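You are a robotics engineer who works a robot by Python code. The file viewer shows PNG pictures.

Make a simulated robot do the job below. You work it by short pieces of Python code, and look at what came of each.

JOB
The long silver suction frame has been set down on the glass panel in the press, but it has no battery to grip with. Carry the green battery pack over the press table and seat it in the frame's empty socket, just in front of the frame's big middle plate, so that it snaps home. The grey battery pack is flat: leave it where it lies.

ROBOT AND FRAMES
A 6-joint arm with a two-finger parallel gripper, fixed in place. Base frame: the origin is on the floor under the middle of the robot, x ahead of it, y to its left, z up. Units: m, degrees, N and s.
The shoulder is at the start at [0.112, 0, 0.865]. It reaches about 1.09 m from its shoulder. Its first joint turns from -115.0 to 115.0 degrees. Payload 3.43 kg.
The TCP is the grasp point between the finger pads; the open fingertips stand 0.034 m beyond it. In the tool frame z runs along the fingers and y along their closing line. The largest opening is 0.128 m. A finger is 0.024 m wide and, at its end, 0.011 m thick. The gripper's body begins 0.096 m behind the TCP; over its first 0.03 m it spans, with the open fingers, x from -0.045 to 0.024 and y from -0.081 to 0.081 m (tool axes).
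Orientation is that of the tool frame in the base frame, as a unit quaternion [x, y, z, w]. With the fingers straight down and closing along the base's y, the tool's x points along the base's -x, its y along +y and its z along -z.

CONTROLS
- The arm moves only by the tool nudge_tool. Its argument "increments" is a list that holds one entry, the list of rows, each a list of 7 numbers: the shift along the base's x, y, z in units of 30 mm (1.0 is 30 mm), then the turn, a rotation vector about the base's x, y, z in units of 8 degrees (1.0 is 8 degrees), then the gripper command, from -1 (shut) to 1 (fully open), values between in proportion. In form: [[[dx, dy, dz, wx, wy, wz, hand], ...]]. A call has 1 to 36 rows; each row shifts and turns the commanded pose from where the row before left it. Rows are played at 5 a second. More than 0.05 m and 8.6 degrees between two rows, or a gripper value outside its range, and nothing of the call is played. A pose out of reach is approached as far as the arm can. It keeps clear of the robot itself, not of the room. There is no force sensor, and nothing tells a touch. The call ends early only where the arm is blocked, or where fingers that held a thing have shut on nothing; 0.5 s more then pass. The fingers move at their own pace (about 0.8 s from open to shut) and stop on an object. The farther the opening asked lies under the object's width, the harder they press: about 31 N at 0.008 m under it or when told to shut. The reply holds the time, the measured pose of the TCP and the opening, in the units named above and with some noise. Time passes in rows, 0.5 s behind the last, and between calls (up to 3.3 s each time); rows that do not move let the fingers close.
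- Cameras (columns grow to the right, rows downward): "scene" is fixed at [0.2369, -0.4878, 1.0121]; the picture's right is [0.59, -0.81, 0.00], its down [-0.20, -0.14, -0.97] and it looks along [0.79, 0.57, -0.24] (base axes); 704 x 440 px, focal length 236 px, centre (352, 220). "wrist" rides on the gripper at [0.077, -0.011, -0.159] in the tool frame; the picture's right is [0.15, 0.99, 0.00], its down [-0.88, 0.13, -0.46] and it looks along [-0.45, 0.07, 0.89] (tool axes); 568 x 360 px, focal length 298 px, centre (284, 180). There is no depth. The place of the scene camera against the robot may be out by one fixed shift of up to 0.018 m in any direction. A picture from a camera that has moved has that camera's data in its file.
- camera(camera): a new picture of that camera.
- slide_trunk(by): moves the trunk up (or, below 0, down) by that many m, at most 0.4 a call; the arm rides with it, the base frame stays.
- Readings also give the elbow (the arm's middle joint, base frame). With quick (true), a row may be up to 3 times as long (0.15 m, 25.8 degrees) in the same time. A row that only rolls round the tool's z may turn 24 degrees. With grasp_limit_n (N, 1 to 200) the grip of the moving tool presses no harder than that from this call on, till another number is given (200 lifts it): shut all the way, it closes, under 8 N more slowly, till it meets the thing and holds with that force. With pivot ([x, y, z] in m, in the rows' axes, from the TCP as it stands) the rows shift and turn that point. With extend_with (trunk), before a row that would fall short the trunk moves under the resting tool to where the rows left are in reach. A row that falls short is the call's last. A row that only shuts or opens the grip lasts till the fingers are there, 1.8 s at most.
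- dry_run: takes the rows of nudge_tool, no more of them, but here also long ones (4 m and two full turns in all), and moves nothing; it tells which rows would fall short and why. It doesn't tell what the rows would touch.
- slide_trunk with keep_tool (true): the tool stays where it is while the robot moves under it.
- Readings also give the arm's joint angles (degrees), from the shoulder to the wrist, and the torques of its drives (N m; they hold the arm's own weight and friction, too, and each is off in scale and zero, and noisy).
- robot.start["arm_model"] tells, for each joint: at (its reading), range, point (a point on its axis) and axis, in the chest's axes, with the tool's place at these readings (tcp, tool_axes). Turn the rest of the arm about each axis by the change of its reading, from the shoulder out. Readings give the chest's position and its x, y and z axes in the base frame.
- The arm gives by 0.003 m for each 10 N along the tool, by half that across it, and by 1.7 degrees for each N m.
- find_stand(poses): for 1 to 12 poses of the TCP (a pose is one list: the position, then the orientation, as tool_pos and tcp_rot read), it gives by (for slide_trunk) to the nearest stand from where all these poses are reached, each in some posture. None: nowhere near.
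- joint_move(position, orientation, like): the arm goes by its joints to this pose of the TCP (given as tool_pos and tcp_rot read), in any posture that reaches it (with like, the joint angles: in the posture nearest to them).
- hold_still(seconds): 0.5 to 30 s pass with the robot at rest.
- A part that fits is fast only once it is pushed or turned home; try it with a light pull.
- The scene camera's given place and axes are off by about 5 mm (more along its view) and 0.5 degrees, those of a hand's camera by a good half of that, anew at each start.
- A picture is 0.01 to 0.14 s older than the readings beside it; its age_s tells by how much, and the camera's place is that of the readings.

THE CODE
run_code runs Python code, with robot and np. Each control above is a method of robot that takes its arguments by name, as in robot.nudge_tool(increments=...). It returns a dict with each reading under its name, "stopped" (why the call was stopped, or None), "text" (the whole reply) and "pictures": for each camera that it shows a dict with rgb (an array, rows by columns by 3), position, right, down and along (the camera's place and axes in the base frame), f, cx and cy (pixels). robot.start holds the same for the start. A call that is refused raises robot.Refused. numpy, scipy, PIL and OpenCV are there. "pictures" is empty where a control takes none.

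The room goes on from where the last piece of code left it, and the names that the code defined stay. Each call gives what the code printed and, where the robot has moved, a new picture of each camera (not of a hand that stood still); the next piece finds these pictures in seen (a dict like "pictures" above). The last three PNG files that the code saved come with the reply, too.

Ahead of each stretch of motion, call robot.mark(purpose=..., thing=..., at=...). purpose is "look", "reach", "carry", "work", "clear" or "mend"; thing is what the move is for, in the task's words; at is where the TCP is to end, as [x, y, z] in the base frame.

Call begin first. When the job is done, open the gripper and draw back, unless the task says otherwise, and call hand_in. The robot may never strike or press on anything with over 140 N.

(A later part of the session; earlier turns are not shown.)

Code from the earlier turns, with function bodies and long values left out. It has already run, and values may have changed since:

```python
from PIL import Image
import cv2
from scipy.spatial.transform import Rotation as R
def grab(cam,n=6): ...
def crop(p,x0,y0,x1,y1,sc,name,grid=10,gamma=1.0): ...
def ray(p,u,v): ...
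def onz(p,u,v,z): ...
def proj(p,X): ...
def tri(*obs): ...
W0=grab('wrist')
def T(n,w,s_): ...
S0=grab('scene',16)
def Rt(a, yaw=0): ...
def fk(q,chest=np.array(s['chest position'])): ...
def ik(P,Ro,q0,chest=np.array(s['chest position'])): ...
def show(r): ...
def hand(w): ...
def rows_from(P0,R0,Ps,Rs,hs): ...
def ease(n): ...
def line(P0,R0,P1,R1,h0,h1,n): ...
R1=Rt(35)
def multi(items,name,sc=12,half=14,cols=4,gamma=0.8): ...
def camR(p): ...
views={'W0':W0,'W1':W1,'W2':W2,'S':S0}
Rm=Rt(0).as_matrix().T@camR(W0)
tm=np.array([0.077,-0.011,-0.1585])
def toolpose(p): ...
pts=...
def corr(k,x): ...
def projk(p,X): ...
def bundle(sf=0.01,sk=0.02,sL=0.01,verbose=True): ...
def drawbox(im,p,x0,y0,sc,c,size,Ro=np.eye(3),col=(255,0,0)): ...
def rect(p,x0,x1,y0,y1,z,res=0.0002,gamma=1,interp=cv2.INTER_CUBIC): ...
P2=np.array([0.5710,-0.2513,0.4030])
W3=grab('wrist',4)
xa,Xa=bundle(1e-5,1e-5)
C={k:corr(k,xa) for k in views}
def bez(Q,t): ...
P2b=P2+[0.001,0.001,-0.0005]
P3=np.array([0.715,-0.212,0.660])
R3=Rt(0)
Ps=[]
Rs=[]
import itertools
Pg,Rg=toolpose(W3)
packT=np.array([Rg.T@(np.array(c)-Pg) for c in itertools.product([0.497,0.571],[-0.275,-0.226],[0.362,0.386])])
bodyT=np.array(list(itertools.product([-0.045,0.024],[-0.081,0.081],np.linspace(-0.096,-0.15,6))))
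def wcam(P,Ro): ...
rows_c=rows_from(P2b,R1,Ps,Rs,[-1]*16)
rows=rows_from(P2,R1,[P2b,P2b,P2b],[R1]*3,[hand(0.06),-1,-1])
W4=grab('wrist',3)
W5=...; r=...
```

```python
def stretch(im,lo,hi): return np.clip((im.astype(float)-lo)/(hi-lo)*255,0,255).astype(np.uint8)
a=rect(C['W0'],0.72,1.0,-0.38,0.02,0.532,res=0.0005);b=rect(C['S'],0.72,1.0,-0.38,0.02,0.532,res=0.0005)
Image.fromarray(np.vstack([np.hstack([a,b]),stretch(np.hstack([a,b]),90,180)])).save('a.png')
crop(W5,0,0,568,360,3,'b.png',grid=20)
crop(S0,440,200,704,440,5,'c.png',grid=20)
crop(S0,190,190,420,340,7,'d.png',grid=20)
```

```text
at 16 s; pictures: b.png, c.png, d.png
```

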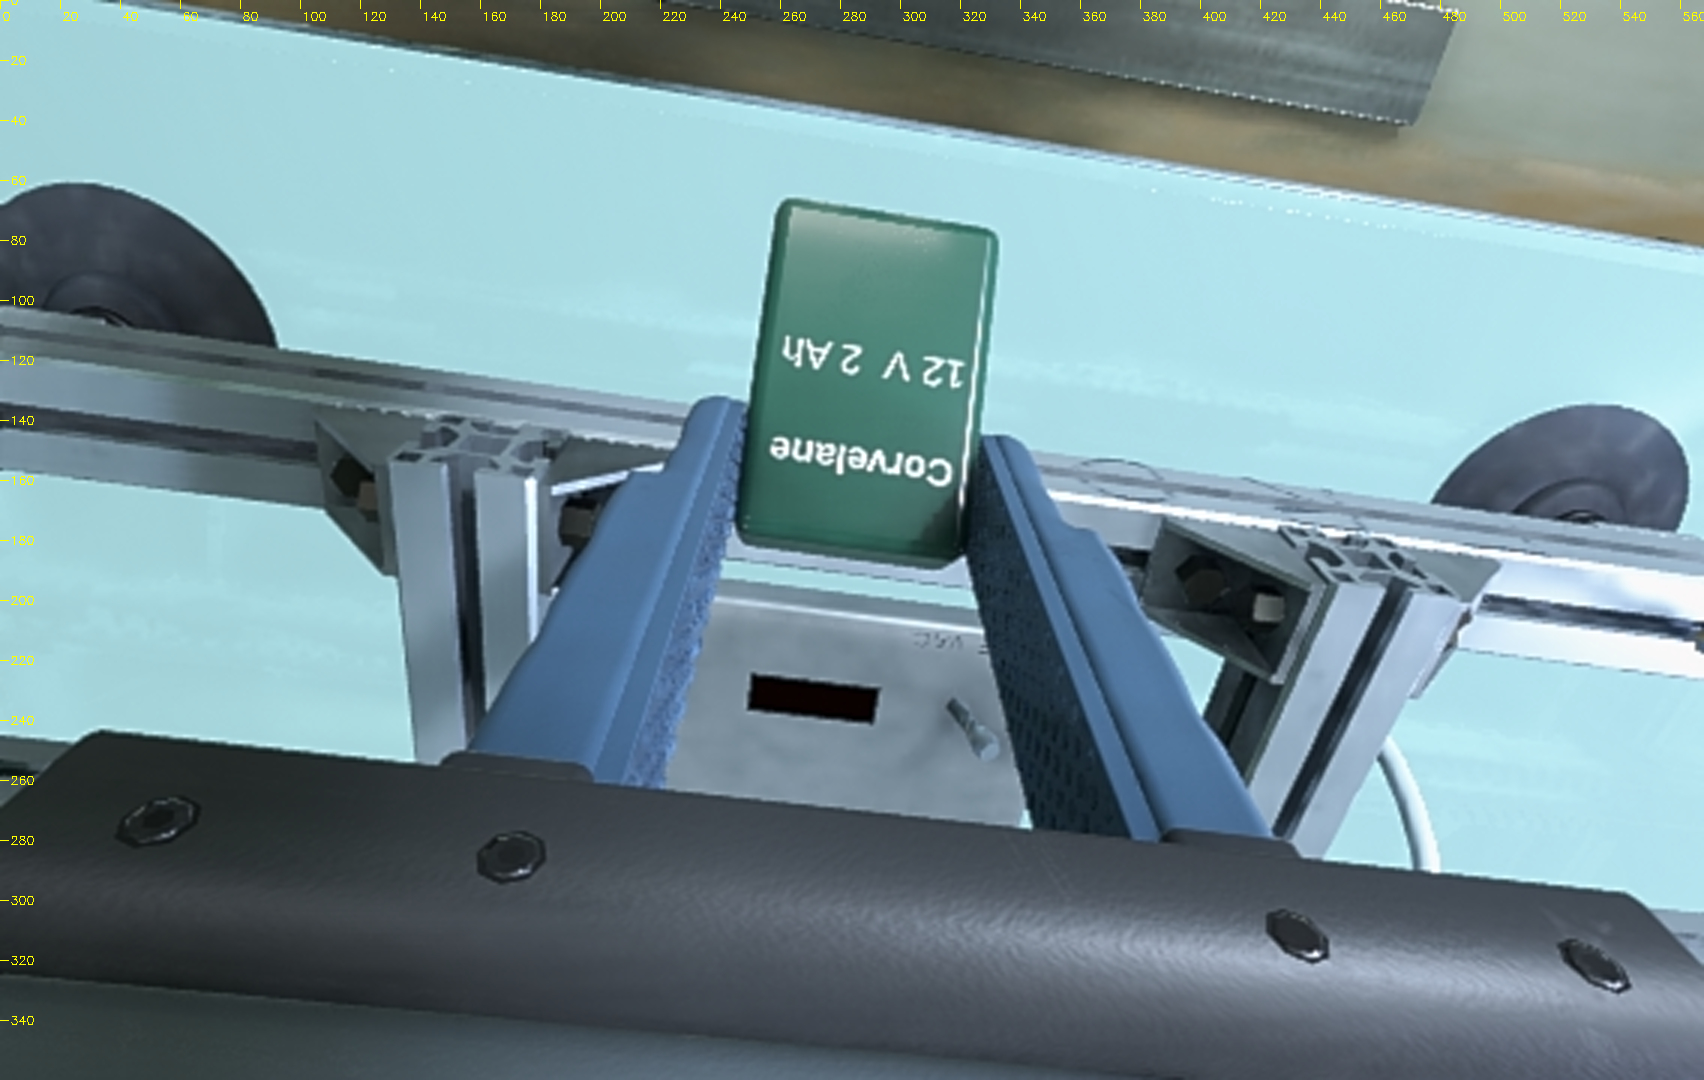

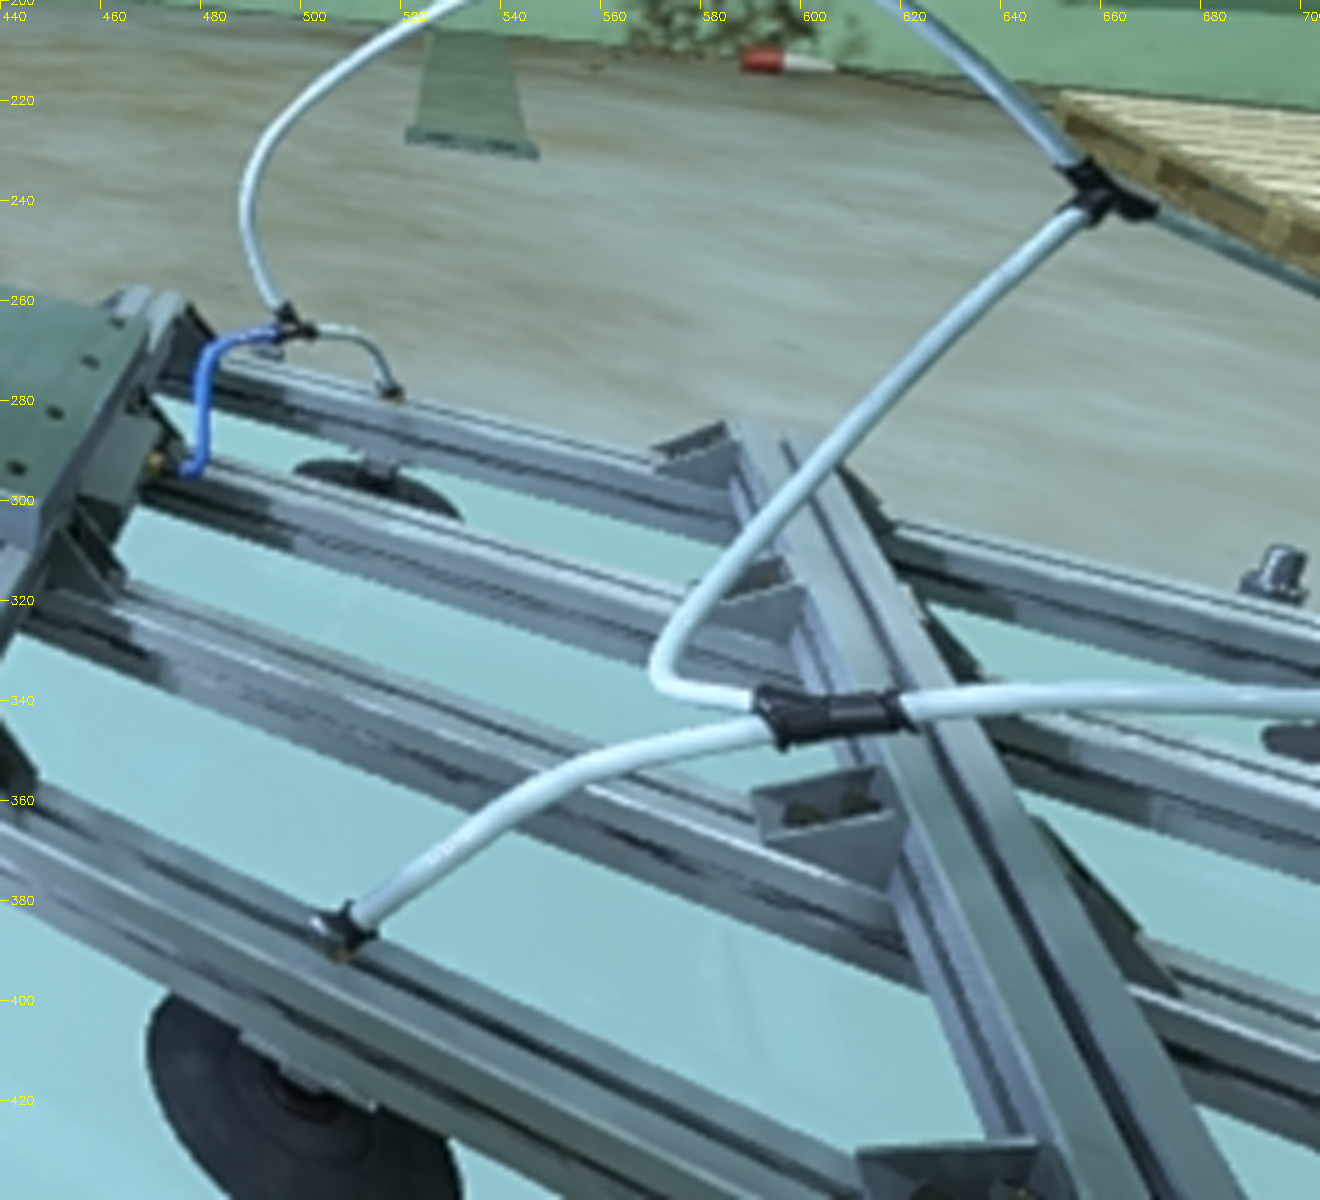

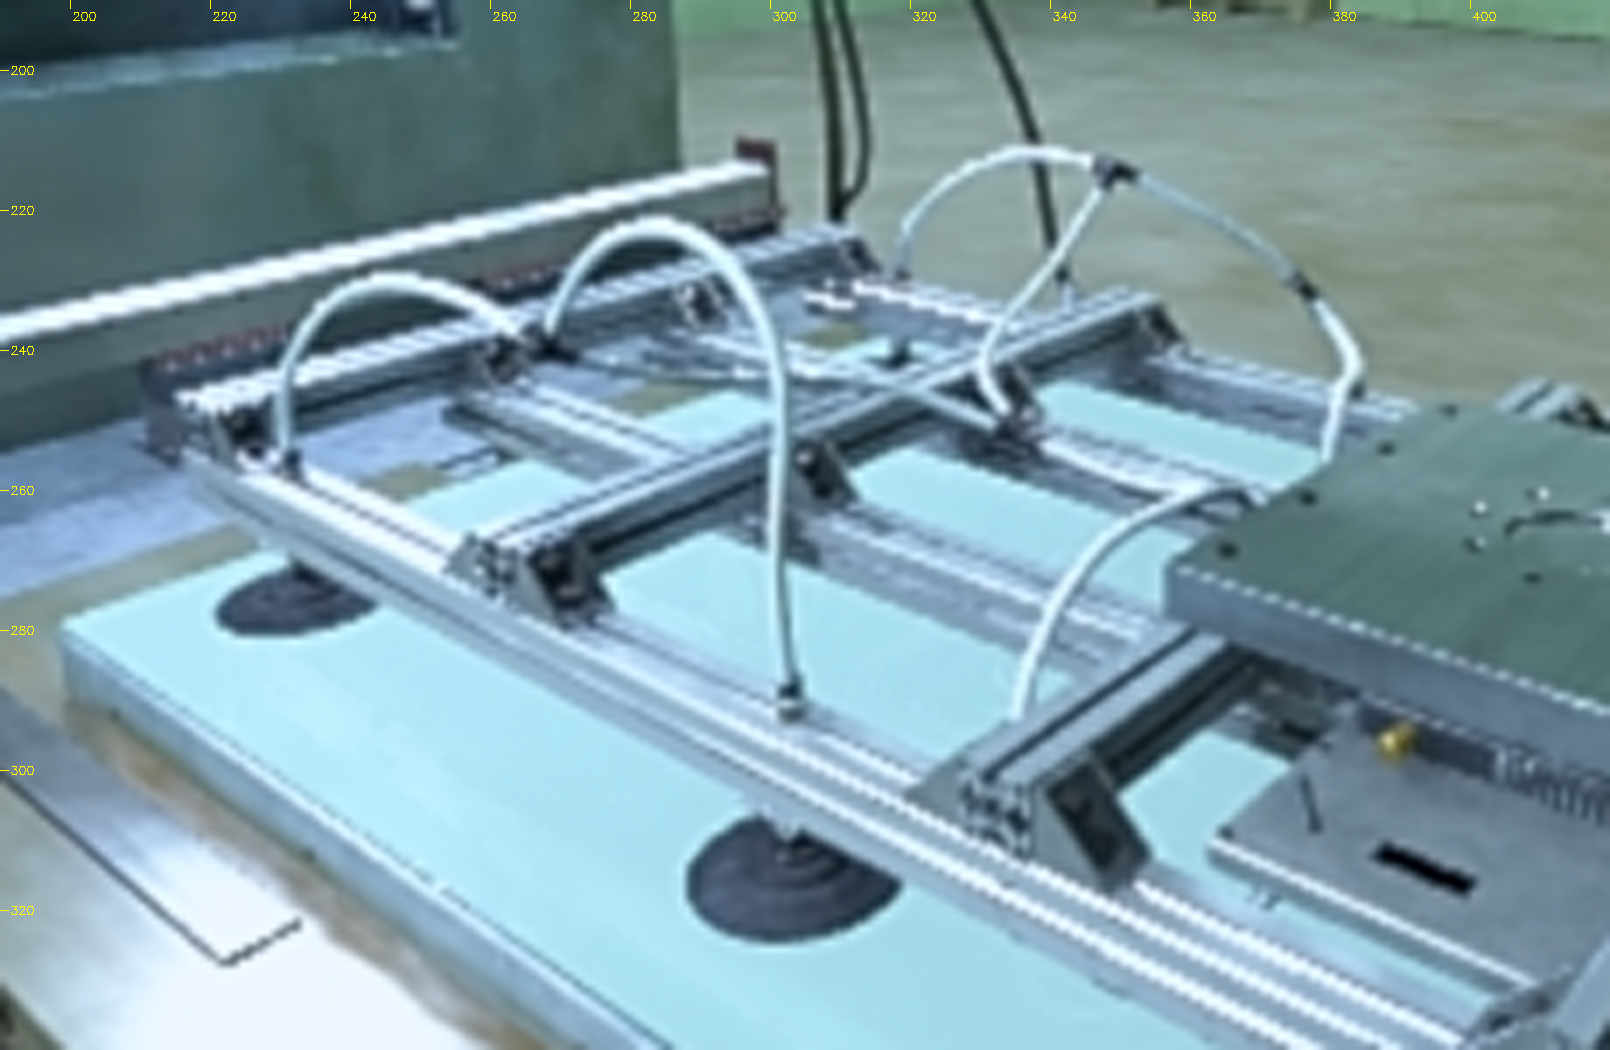

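View /workdir/runs/start0/a.png

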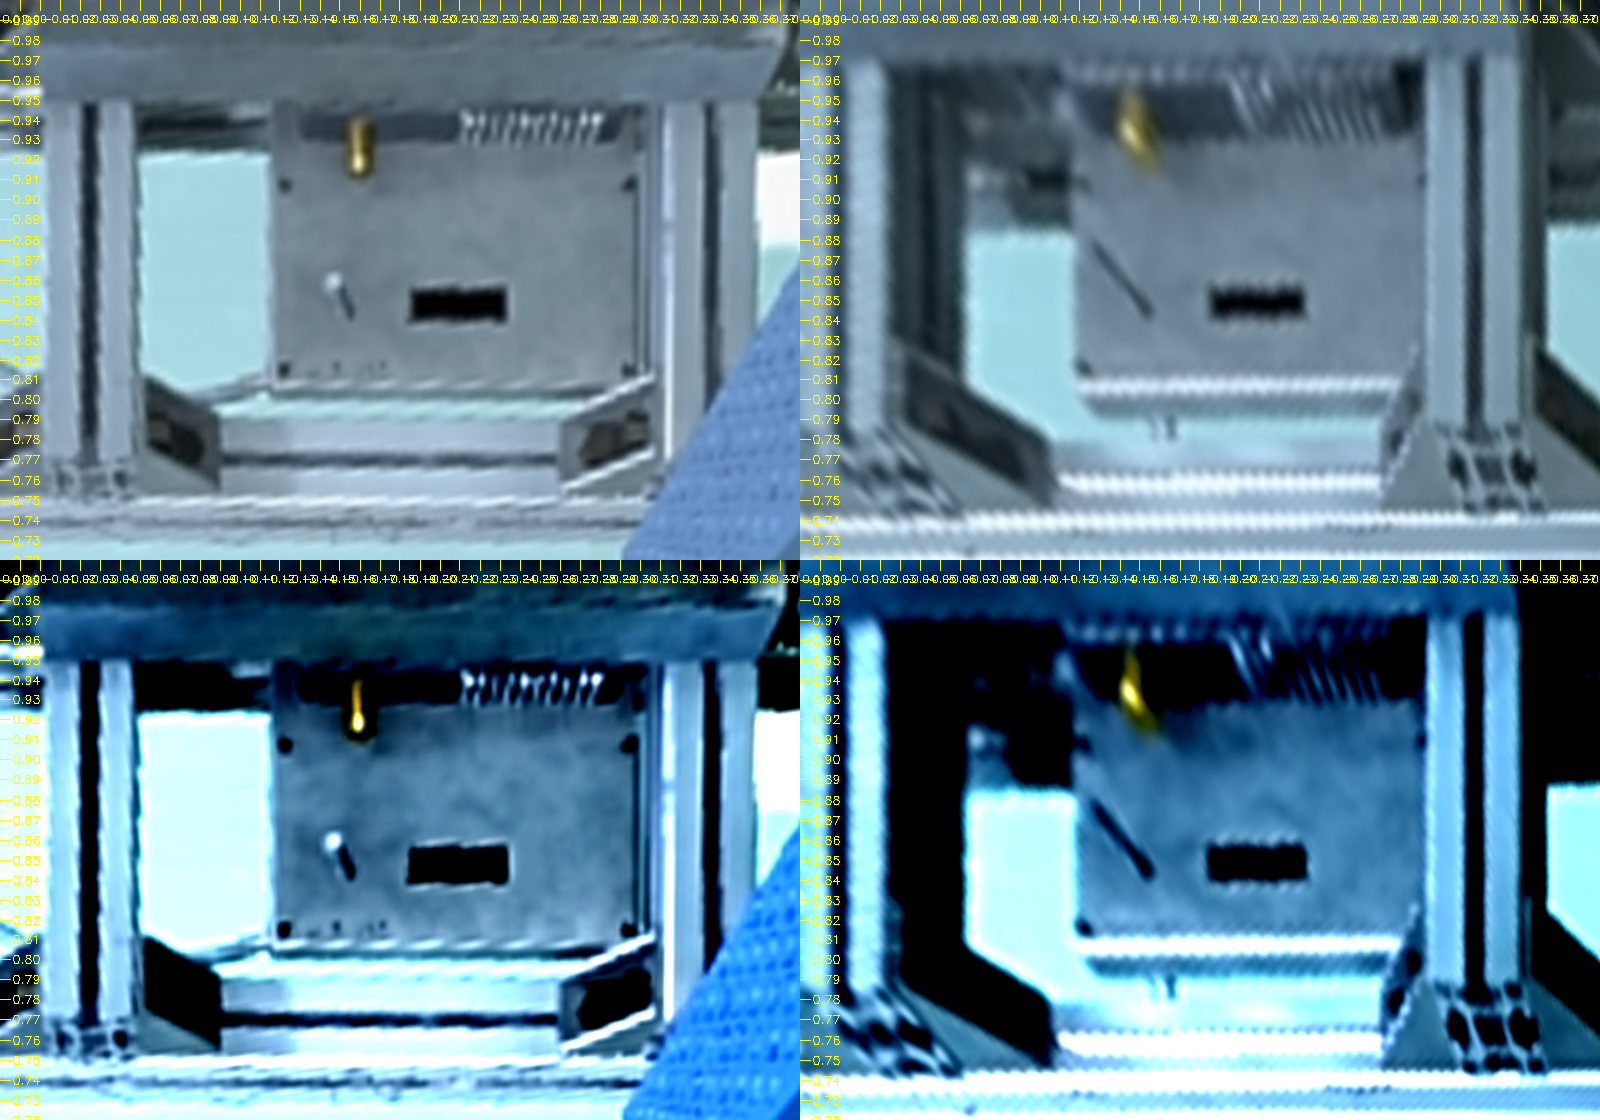

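```python
P4=np.array([0.868,-0.178,0.668]);R4=Rt(-5)
c=wcam(P4,R4)
print(projk(c,[[0.808,-0.298,0.532],[0.93,-0.298,0.532],[0.808,-0.05,0.532],[0.93,-0.05,0.532],[0.849,-0.233,0.532],[0.849,-0.113,0.532]]))
print((P4+R4.apply(packT)).min(0),(P4+R4.apply(packT)).max(0))
robot.mark(purpose='look',thing="the frame's empty socket",at=P4.tolist())
rows=rows_from(P3,R3,*line(P3,R3,P4,R4,-1,-1,10))
r=robot.nudge_tool(increments=[rows]);show(r)
W6=grab('wrist',8);S6=grab('scene',4)
crop(W6,110,0,490,240,4,'a.png',grid=20)
crop(S6,340,220,480,350,7,'b.png',grid=10)
```

```text
[[152.27929862  11.45258822]
 [162.8253204  145.63663305]
 [441.32292073  57.58490625]
 [394.58787654 175.90283985]
 [229.48201171  74.56611256]
 [358.46331732  93.69628947]]
[ 0.82244149 -0.20164444  0.59070595] [ 0.89449353 -0.15236381  0.65703875]
stopped None
time 18.1
tool_pos [0.8677, -0.1778, 0.6664]
tcp_rot [0.001, 0.999, 0.001, 0.041]
gripper_width 0.0497
joint angles [15.6, 29.6, 0.0, 57.0, 1.2, 88.9, -15.5]
joint torques [0.66, -27.48, -0.46, -15.83, 0.02, -0.18, 0.0]
chest position [0.2121, 0.0, 0.5048]
at 18 s; pictures: scene, wrist, a.png, b.png
```

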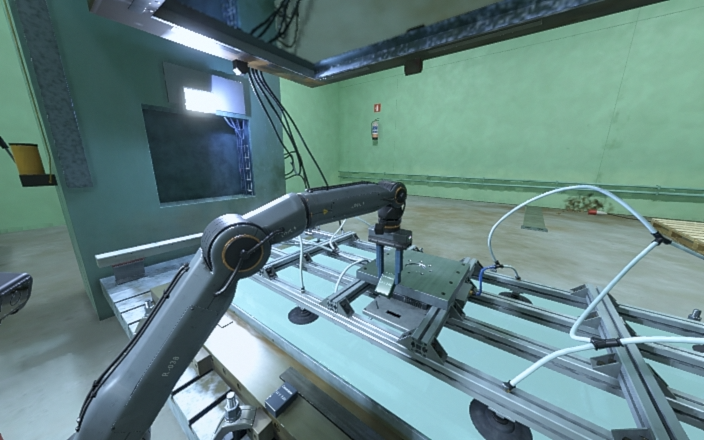

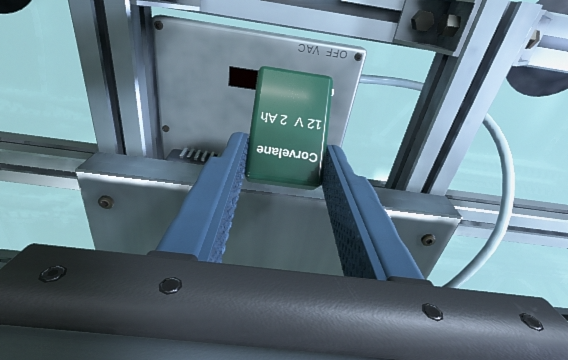

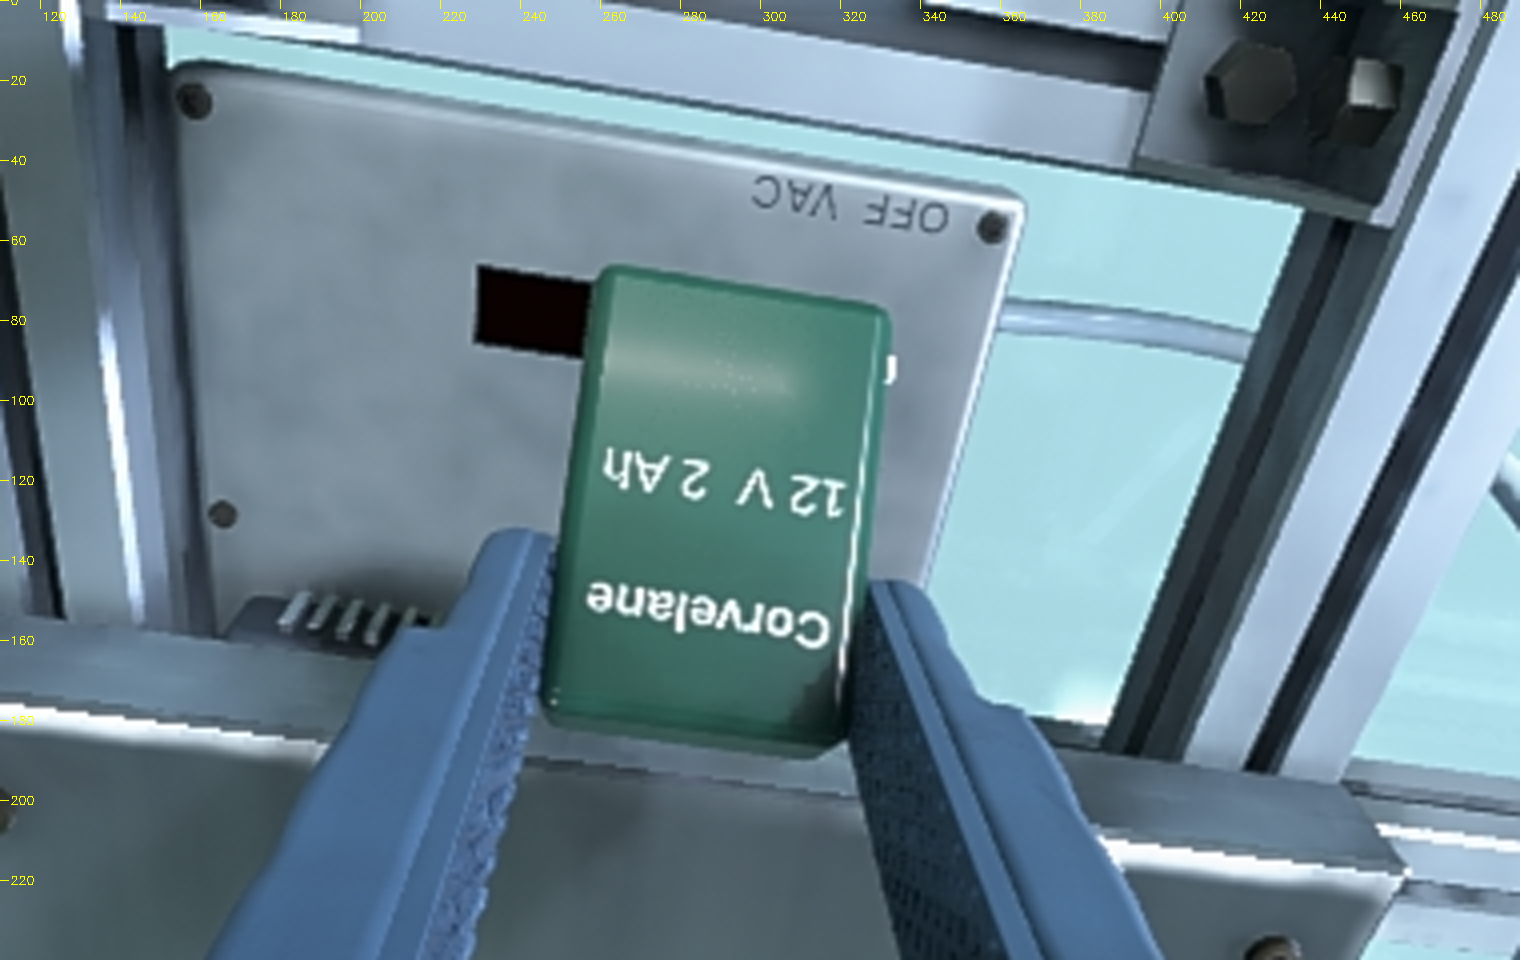

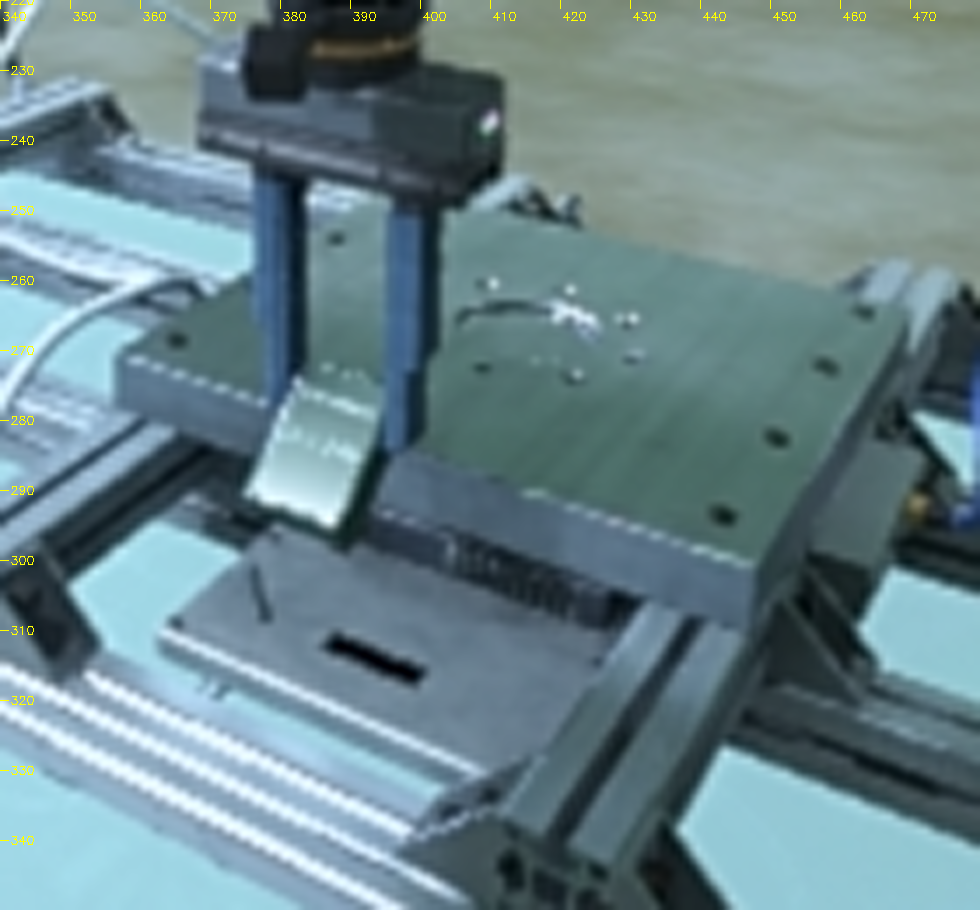

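```python
views['W5']=W5;views['W6']=W6
pts['k1']+= [('W5',250.5,224.7),('W6',229.5,66)];pts['k2']+=[('W5',293.3,229.5)];pts['k3']+=[('W5',290.7,241.2)];pts['k4']+=[('W5',249.3,236.3),('W6',228.5,85.5)]
pts['screw']+=[('W6',357.8,56.8)]
pts['screw2']=[('W6',158.3,25.3),('W0',186.8,188.3)];pts['screw3']=[('W6',165.7,128.5),('W0',186.7,215.5),('S',425.5,314.3)]
pts['s1'][-1]=('W3',23.3,161.3);pts['s2'][-1]=('W3',6.3,231)
xa,Xa=bundle(1e-5,1e-5)
C={k:corr(k,xa) for k in views}
print('hose',tri((C['W6'],362,78),(C['W0'],251,195)))
for z in (0.52,0.5,0.48,0.46,0.44,0.42): print(z,onz(C['S'],370.5,318,z).round(3),onz(C['W6'],390,81,z).round(3),onz(C['W0'],257,193.7,z).round(3),onz(C['W1'],240,255,z).round(3))
a=rect(C['W6'],0.76,0.97,-0.34,-0.02,0.532,res=0.00025)
g=stretch(cv2.GaussianBlur(a,(0,0),2),95,175)
Image.fromarray(g).save('a.png')
crop(S0,355,300,400,330,30,'b.png',grid=5)
```

```text
cost 38.34029084479954 n 94
[-0.0015 -0.0009  0.0068  0.004   0.0002  0.0067 -0.     -0.    ] [ 0.0039  0.001  -0.0024 -0.0019 -0.0082 -0.0125  0.      0.    ] [-0.0023 -0.0003]
s1 [ 0.5752 -0.4186  0.367 ] [0.0008 0.0013 0.0018]
s2 [ 0.6197 -0.4191  0.3661] [0.0008 0.001  0.0017]
s3 [0.5761 0.0287 0.3686] [0.0009 0.0009 0.0013]
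s4 [0.6213 0.029  0.3681] [0.0009 0.0009 0.0012]
gV [ 0.5333 -0.2452  0.3876] [0.0007 0.0006 0.0017]
gC [ 0.5547 -0.2503  0.388 ] [0.0007 0.0005 0.0021]
yC [ 0.5535 -0.0405  0.3869] [0.0008 0.001  0.0013]
yV [ 0.5319 -0.0404  0.3867] [0.0008 0.001  0.0013]
k1 [ 0.841  -0.2337  0.5348] [0.0005 0.0004 0.0018]
k2 [ 0.8413 -0.1847  0.5339] [0.002  0.0006 0.0029]
k3 [ 0.8592 -0.1851  0.5327] [0.0022 0.0007 0.003 ]
k4 [ 0.8585 -0.2339  0.5332] [0.0006 0.0006 0.0018]
screw [ 0.818  -0.123   0.5329] [0.0005 0.0006 0.0026]
ps1 [ 0.9601 -0.0272  0.597 ] [0.003  0.0014 0.0031]
ps2 [ 0.9567 -0.328   0.5998] [0.0027 0.0011 0.0028]
pc [ 0.8115 -0.1143  0.5301] [0.0022 0.0009 0.0026]
screw2 [ 0.8174 -0.2951  0.5319] [0.0006 0.0012 0.0036]
screw3 [ 0.9084 -0.2937  0.536 ] [0.001  0.0007 0.0024]
hose (array([ 0.83740003, -0.1105114 ,  0.49992092]), [array([-3.7, -4.6]), array([1.3, 1.5])])
0.52 [ 0.805 -0.152  0.52 ] [ 0.836 -0.084  0.52 ] [ 0.814 -0.097  0.52 ] [ 0.802 -0.107  0.52 ]
0.5 [ 0.828 -0.138  0.5  ] [ 0.84  -0.077  0.5  ] [ 0.826 -0.098  0.5  ] [ 0.82  -0.108  0.5  ]
0.48 [ 0.851 -0.124  0.48 ] [ 0.844 -0.069  0.48 ] [ 0.837 -0.098  0.48 ] [ 0.838 -0.109  0.48 ]
0.46 [ 0.874 -0.11   0.46 ] [ 0.848 -0.062  0.46 ] [ 0.849 -0.098  0.46 ] [ 0.855 -0.11   0.46 ]
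0.44 [ 0.897 -0.096  0.44 ] [ 0.851 -0.055  0.44 ] [ 0.86  -0.099  0.44 ] [ 0.873 -0.112  0.44 ]
0.42 [ 0.92  -0.083  0.42 ] [ 0.855 -0.047  0.42 ] [ 0.872 -0.099  0.42 ] [ 0.891 -0.113  0.42 ]
at 18 s; pictures: a.png, b.png
```

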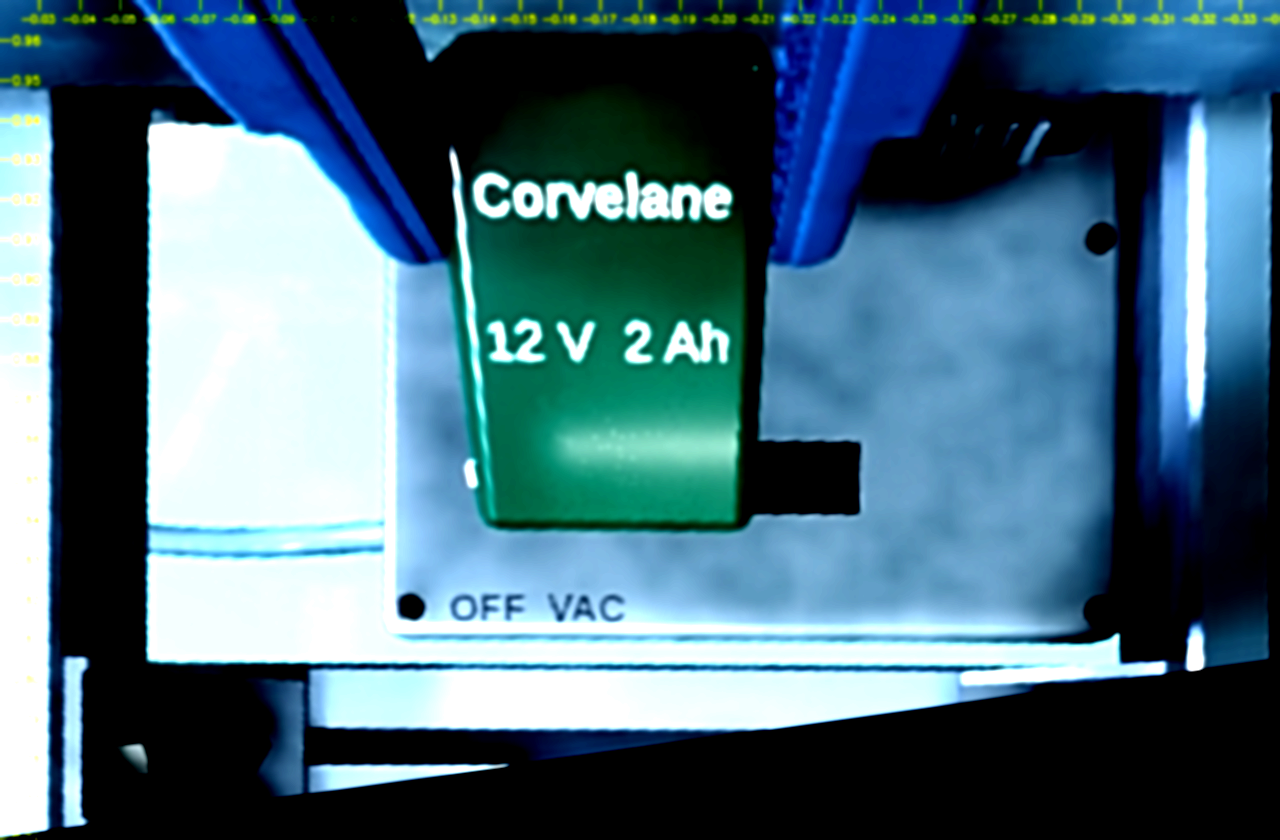

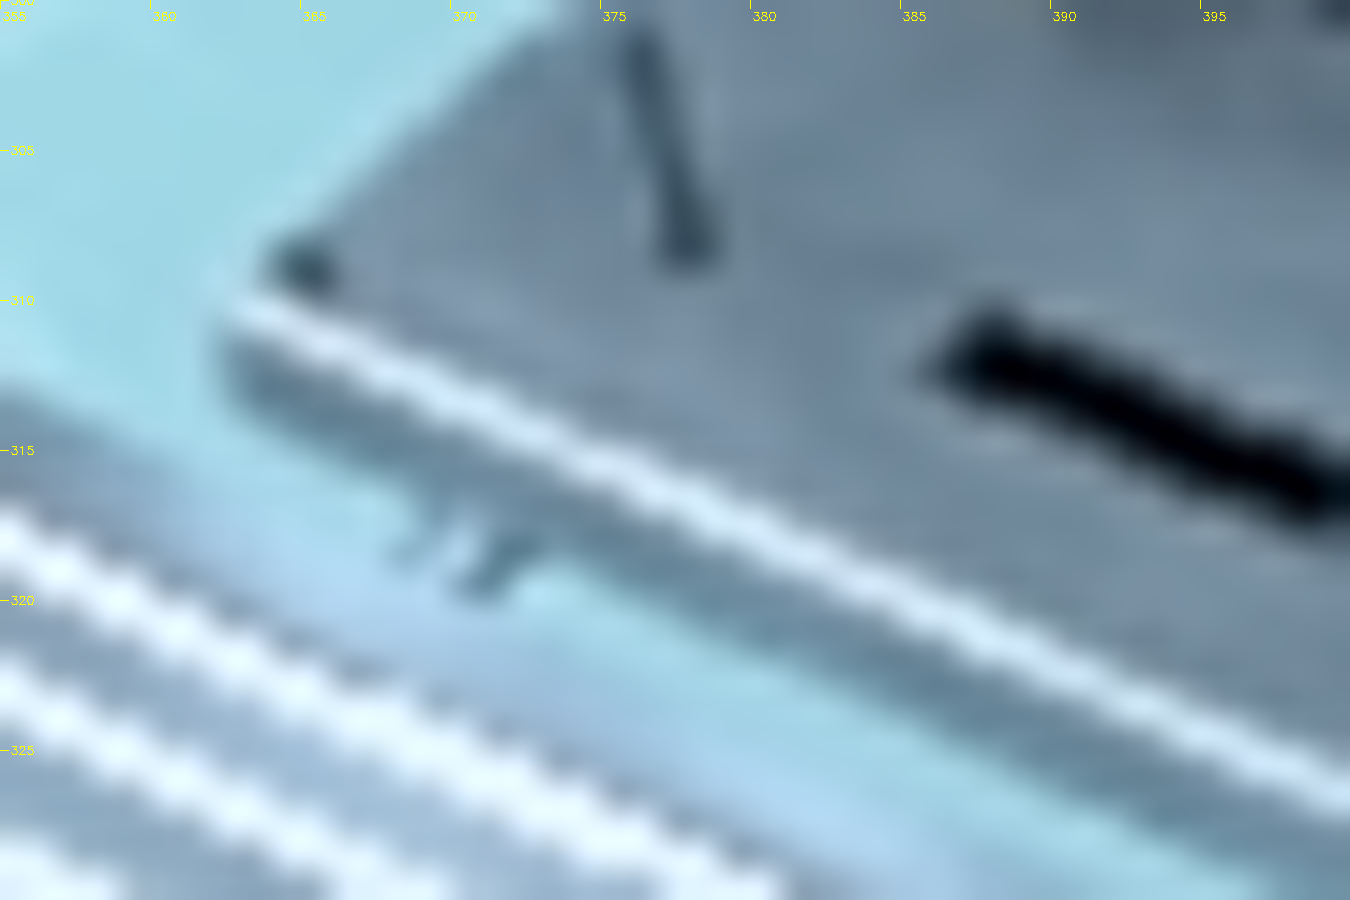

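```python
P,Rw=toolpose(W6);c=C['W6']
def ontool(c,P,Rw,u,v,ax,val):
    o,d=ray(c,u,v);o=Rw.T@(o-P);d=Rw.T@d;return o+d*(val-o[ax])/d[ax]
for uv in [(249,134),(231,136),(221,157),(209,157),(200,173),(162,240),(150,254),(328,145),(341,150),(354,174),(365,177),(400,240)]:
    print(uv,ontool(c,P,Rw,*uv,0,0.012).round(4))
print('big plate corner',tri((c,461.5,218),(C['S'],356.7,270.7),(C['W0'],283.3,245.8)))
print('big plate corner-',tri((c,77,171.5),(C['S'],448,301),(C['W0'],160.7,232)))
for uv in [(130,10),(137,90),(144,150)]: print('rail edge',onz(c,*uv,0.565).round(4))
print('rail W5',[onz(C['W5'],*uv,0.565).round(4) for uv in [(177,160),(178,210)]],'W0',onz(C['W0'],179.5,185,0.565))
for uv in [(150,182),(420,215)]: print('plate edge',onz(c,*uv,0.597).round(4))
for uv in [(154,40),(162,140),(366,58),(345,135),(200,20),(300,36),(176,149.5)]: print('panel',onz(c,*uv,0.532).round(4))
crop(S6,365,235,415,305,16,'a.png',grid=5)
crop(W6,130,110,260,200,10,'b.png',grid=10,gamma=0.7)
```

```text
(249, 134) [ 0.012  -0.0252  0.0305]
(231, 136) [ 0.012  -0.0354  0.0224]
(221, 157) [ 0.012  -0.0353 -0.0109]
(209, 157) [ 0.012  -0.041  -0.0128]
(200, 173) [ 0.012  -0.0409 -0.0314]
(162, 240) [ 0.012  -0.0408 -0.0788]
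(150, 254) [ 0.012  -0.0419 -0.0854]
(328, 145) [0.012  0.026  0.0297]
(341, 150) [0.012  0.0335 0.0235]
(354, 174) [ 0.012   0.0344 -0.0109]
(365, 177) [ 0.012   0.0398 -0.0129]
(400, 240) [ 0.012   0.0399 -0.0648]
big plate corner (array([ 0.93551227, -0.00289507,  0.59007962]), [array([-0.4, -0. ]), array([ 0. , -0.1]), array([ 0.1, -0.1])])
big plate corner- (array([ 0.93215815, -0.35015248,  0.59399699]), [array([-0.6, -0.1]), array([-0.1,  0.1]), array([0.1, 0.2])])
rail edge [ 0.806  -0.3023  0.565 ]
rail edge [ 0.8642 -0.3041  0.565 ]
rail edge [ 0.9195 -0.3042  0.565 ]
rail W5 [array([ 0.7579, -0.3034,  0.565 ]), array([ 0.8112, -0.3036,  0.565 ])] W0 [ 0.7904037  -0.30485946  0.565     ]
plate edge [ 0.932  -0.2877  0.597 ]
plate edge [ 0.9329 -0.047   0.597 ]
panel [ 0.8294 -0.2996  0.532 ]
panel [ 0.9235 -0.2998  0.532 ]
panel [ 0.8181 -0.1156  0.532 ]
panel [ 0.8917 -0.1161  0.532 ]
panel [ 0.8086 -0.2603  0.532 ]
panel [ 0.8089 -0.176   0.532 ]
panel [ 0.9324 -0.2861  0.532 ]
at 18 s; pictures: a.png, b.png
```

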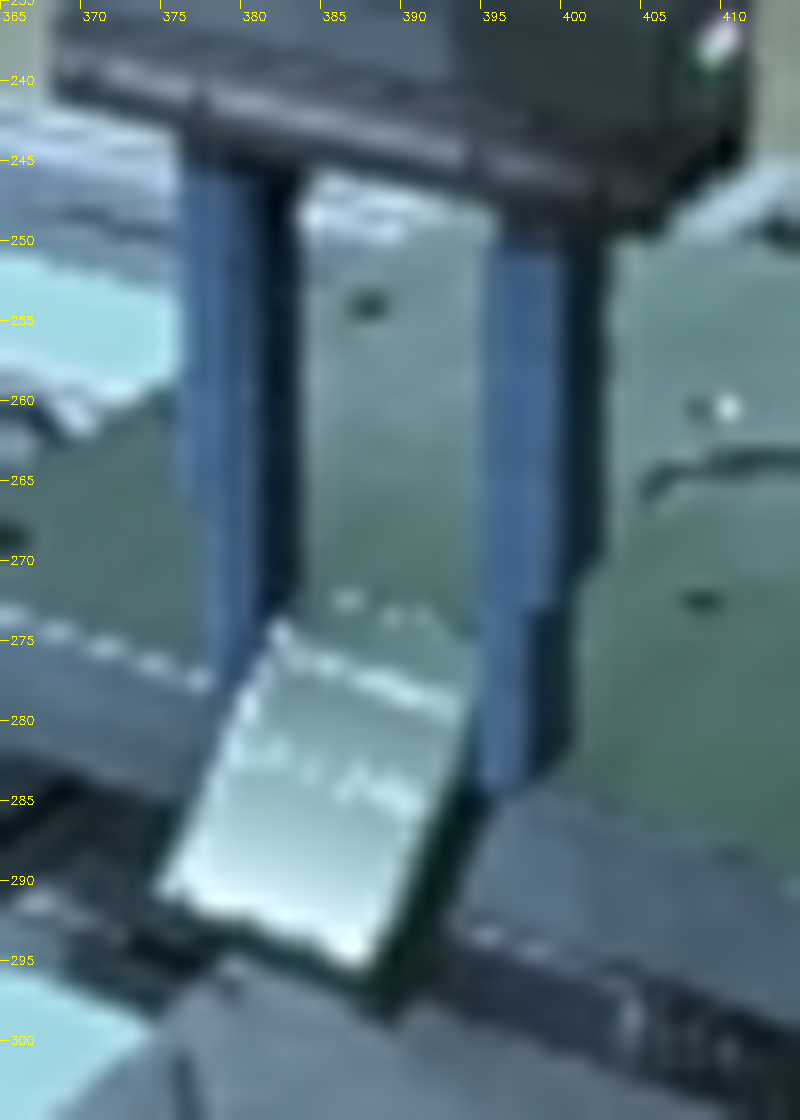

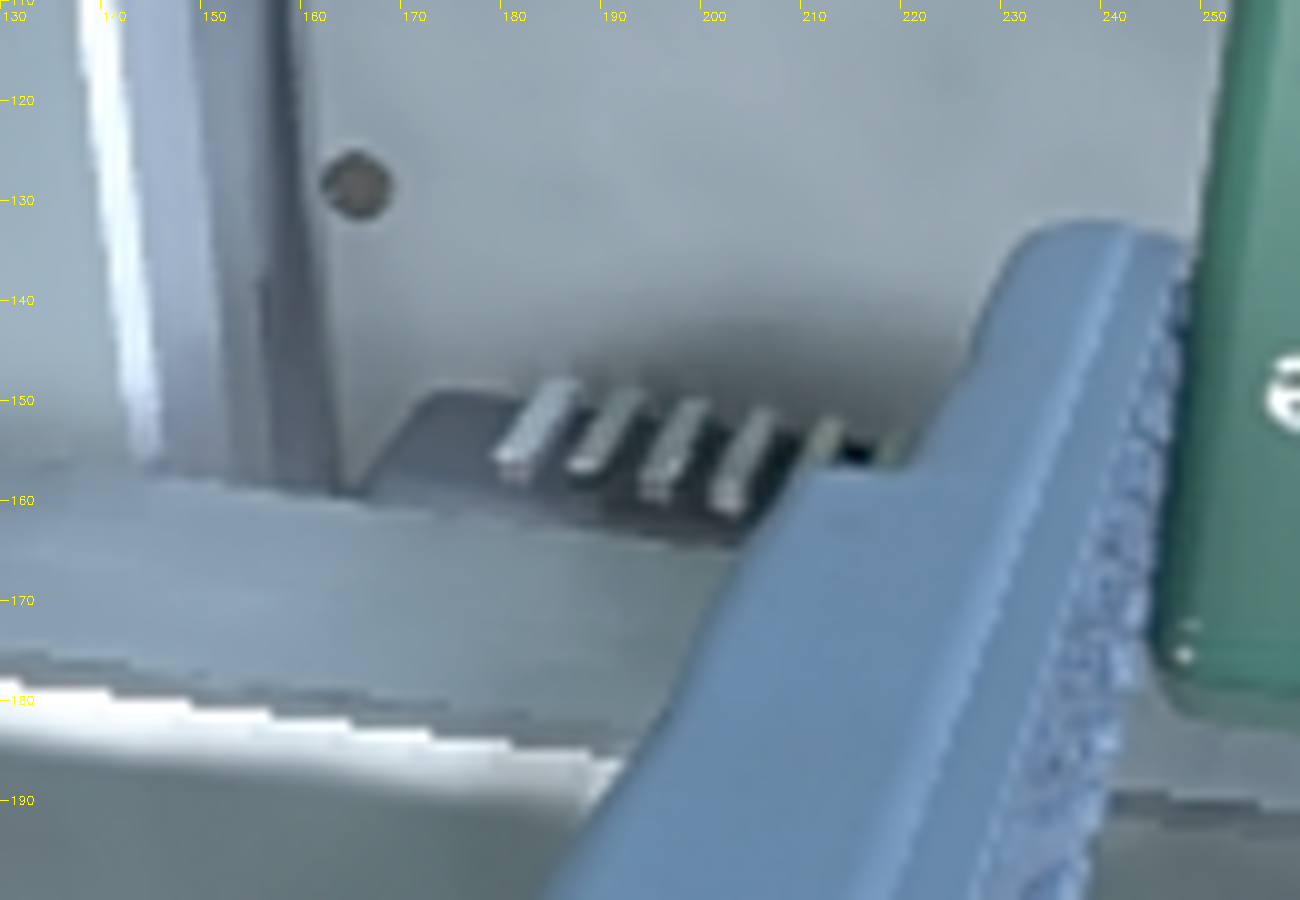

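```python
o=robot.camera(camera='wrist');print(o['text'])
Pg,Rg=toolpose(W4);print(Pg,R.from_matrix(Rg@Rt(0).as_matrix().T).as_euler('xyz',degrees=True))
views['W4']=W4;c=corr('W4',xa);del views['W4']
for uv in [(259,65.3),(333.3,76.3),(322,186.5),(244.3,177.5)]: print(onz(c,*uv,0.385).round(4))
print(W6['rgb'][70:82,235:250].mean((0,1)))
print(robot.find_stand(poses=[[0.894,-0.263,0.572,*Rt(35).as_quat().tolist()]])['text'])
```

```text
taken
[ 0.57171746 -0.25132887  0.40115581] [ 0.08945167 35.08722622 -0.04831765]
[ 0.4981 -0.2758  0.385 ]
[ 0.4981 -0.2262  0.385 ]
[ 0.5724 -0.2269  0.385 ]
[ 0.5727 -0.2757  0.385 ]
[9.60555556 0.97777778 1.07777778]
by: None
at 18 s; pictures: scene, wrist
```

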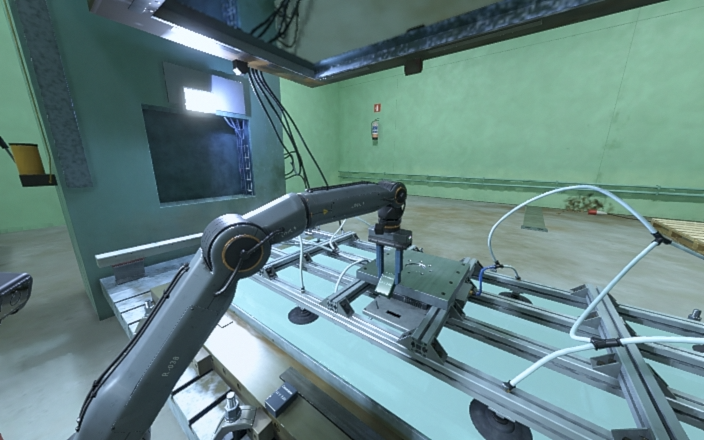

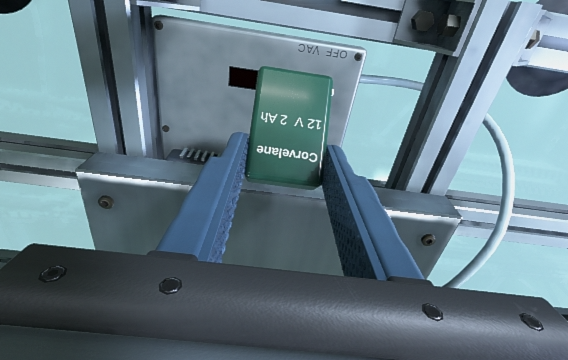

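```python
pc_w=np.array([0.5353,-0.2513,0.3745])
packT=np.array([Rg.T@(pc_w+np.array(c)-Pg) for c in itertools.product([-0.0375,0.0375],[-0.025,0.025],[-0.0125,0.0125])])
endT=Rg.T@(pc_w+[-0.0375,0,0]-Pg)
RU=Rt(-55)
def tcp_for(E,Ro=RU): return np.array(E)-Ro.apply(endT)
P5=tcp_for([0.888,-0.23,0.588]);print(P5,RU.apply(endT))
Ps,Rs,hs=line(P4,R4,P5,RU,-1,-1,14)
for P,Ro in zip(Ps,Rs): K=P+Ro.apply(packT);print(K[:,2].min().round(3),K[:,0].max().round(3),end='; ')
rows=rows_from(P4,R4,Ps,Rs,hs)
d=robot.dry_run(increments=[rows]);print(d['text'])
if 'every row' in d['text']:
    robot.mark(purpose='look',thing="the frame's empty socket",at=P5.tolist())
    r=robot.nudge_tool(increments=[rows]);show(r)
    cur=[P5,RU]
    W7=grab('wrist',8);S7=grab('scene',4);print(toolpose(W7))
    crop(W7,110,0,490,220,4,'a.png',grid=20)
    crop(S7,340,220,480,350,7,'b.png',grid=10)
```

```text
[ 0.8612318  -0.22986615  0.66187671] [ 0.0267682  -0.00013385 -0.07387671]
0.59 0.894; 0.589 0.895; 0.587 0.896; 0.585 0.897; 0.583 0.899; 0.582 0.9; 0.581 0.901; 0.581 0.901; 0.582 0.901; 0.584 0.901; 0.585 0.901; 0.587 0.901; 0.588 0.901; 0.588 0.901; every row is in reach
stopped None
time 21.4
tool_pos [0.8611, -0.2291, 0.66]
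tcp_rot [-0.001, 0.888, 0.001, 0.46]
gripper_width 0.0497
joint angles [27.5, 7.2, 0.0, 103.8, 53.8, 28.0, -67.0]
joint torques [0.96, -18.5, -0.47, -18.38, 0.67, -0.6, -0.02]
chest position [0.2121, 0.0, 0.5048]
(array([ 0.86099341, -0.23049862,  0.66049716]), array([[-0.57578468, -0.00282326,  0.8175965 ],
       [-0.00132564,  0.99999595,  0.00251954],
       [-0.8176003 ,  0.00036687, -0.57578609]]))
at 21 s; pictures: scene, wrist, a.png, b.png
```

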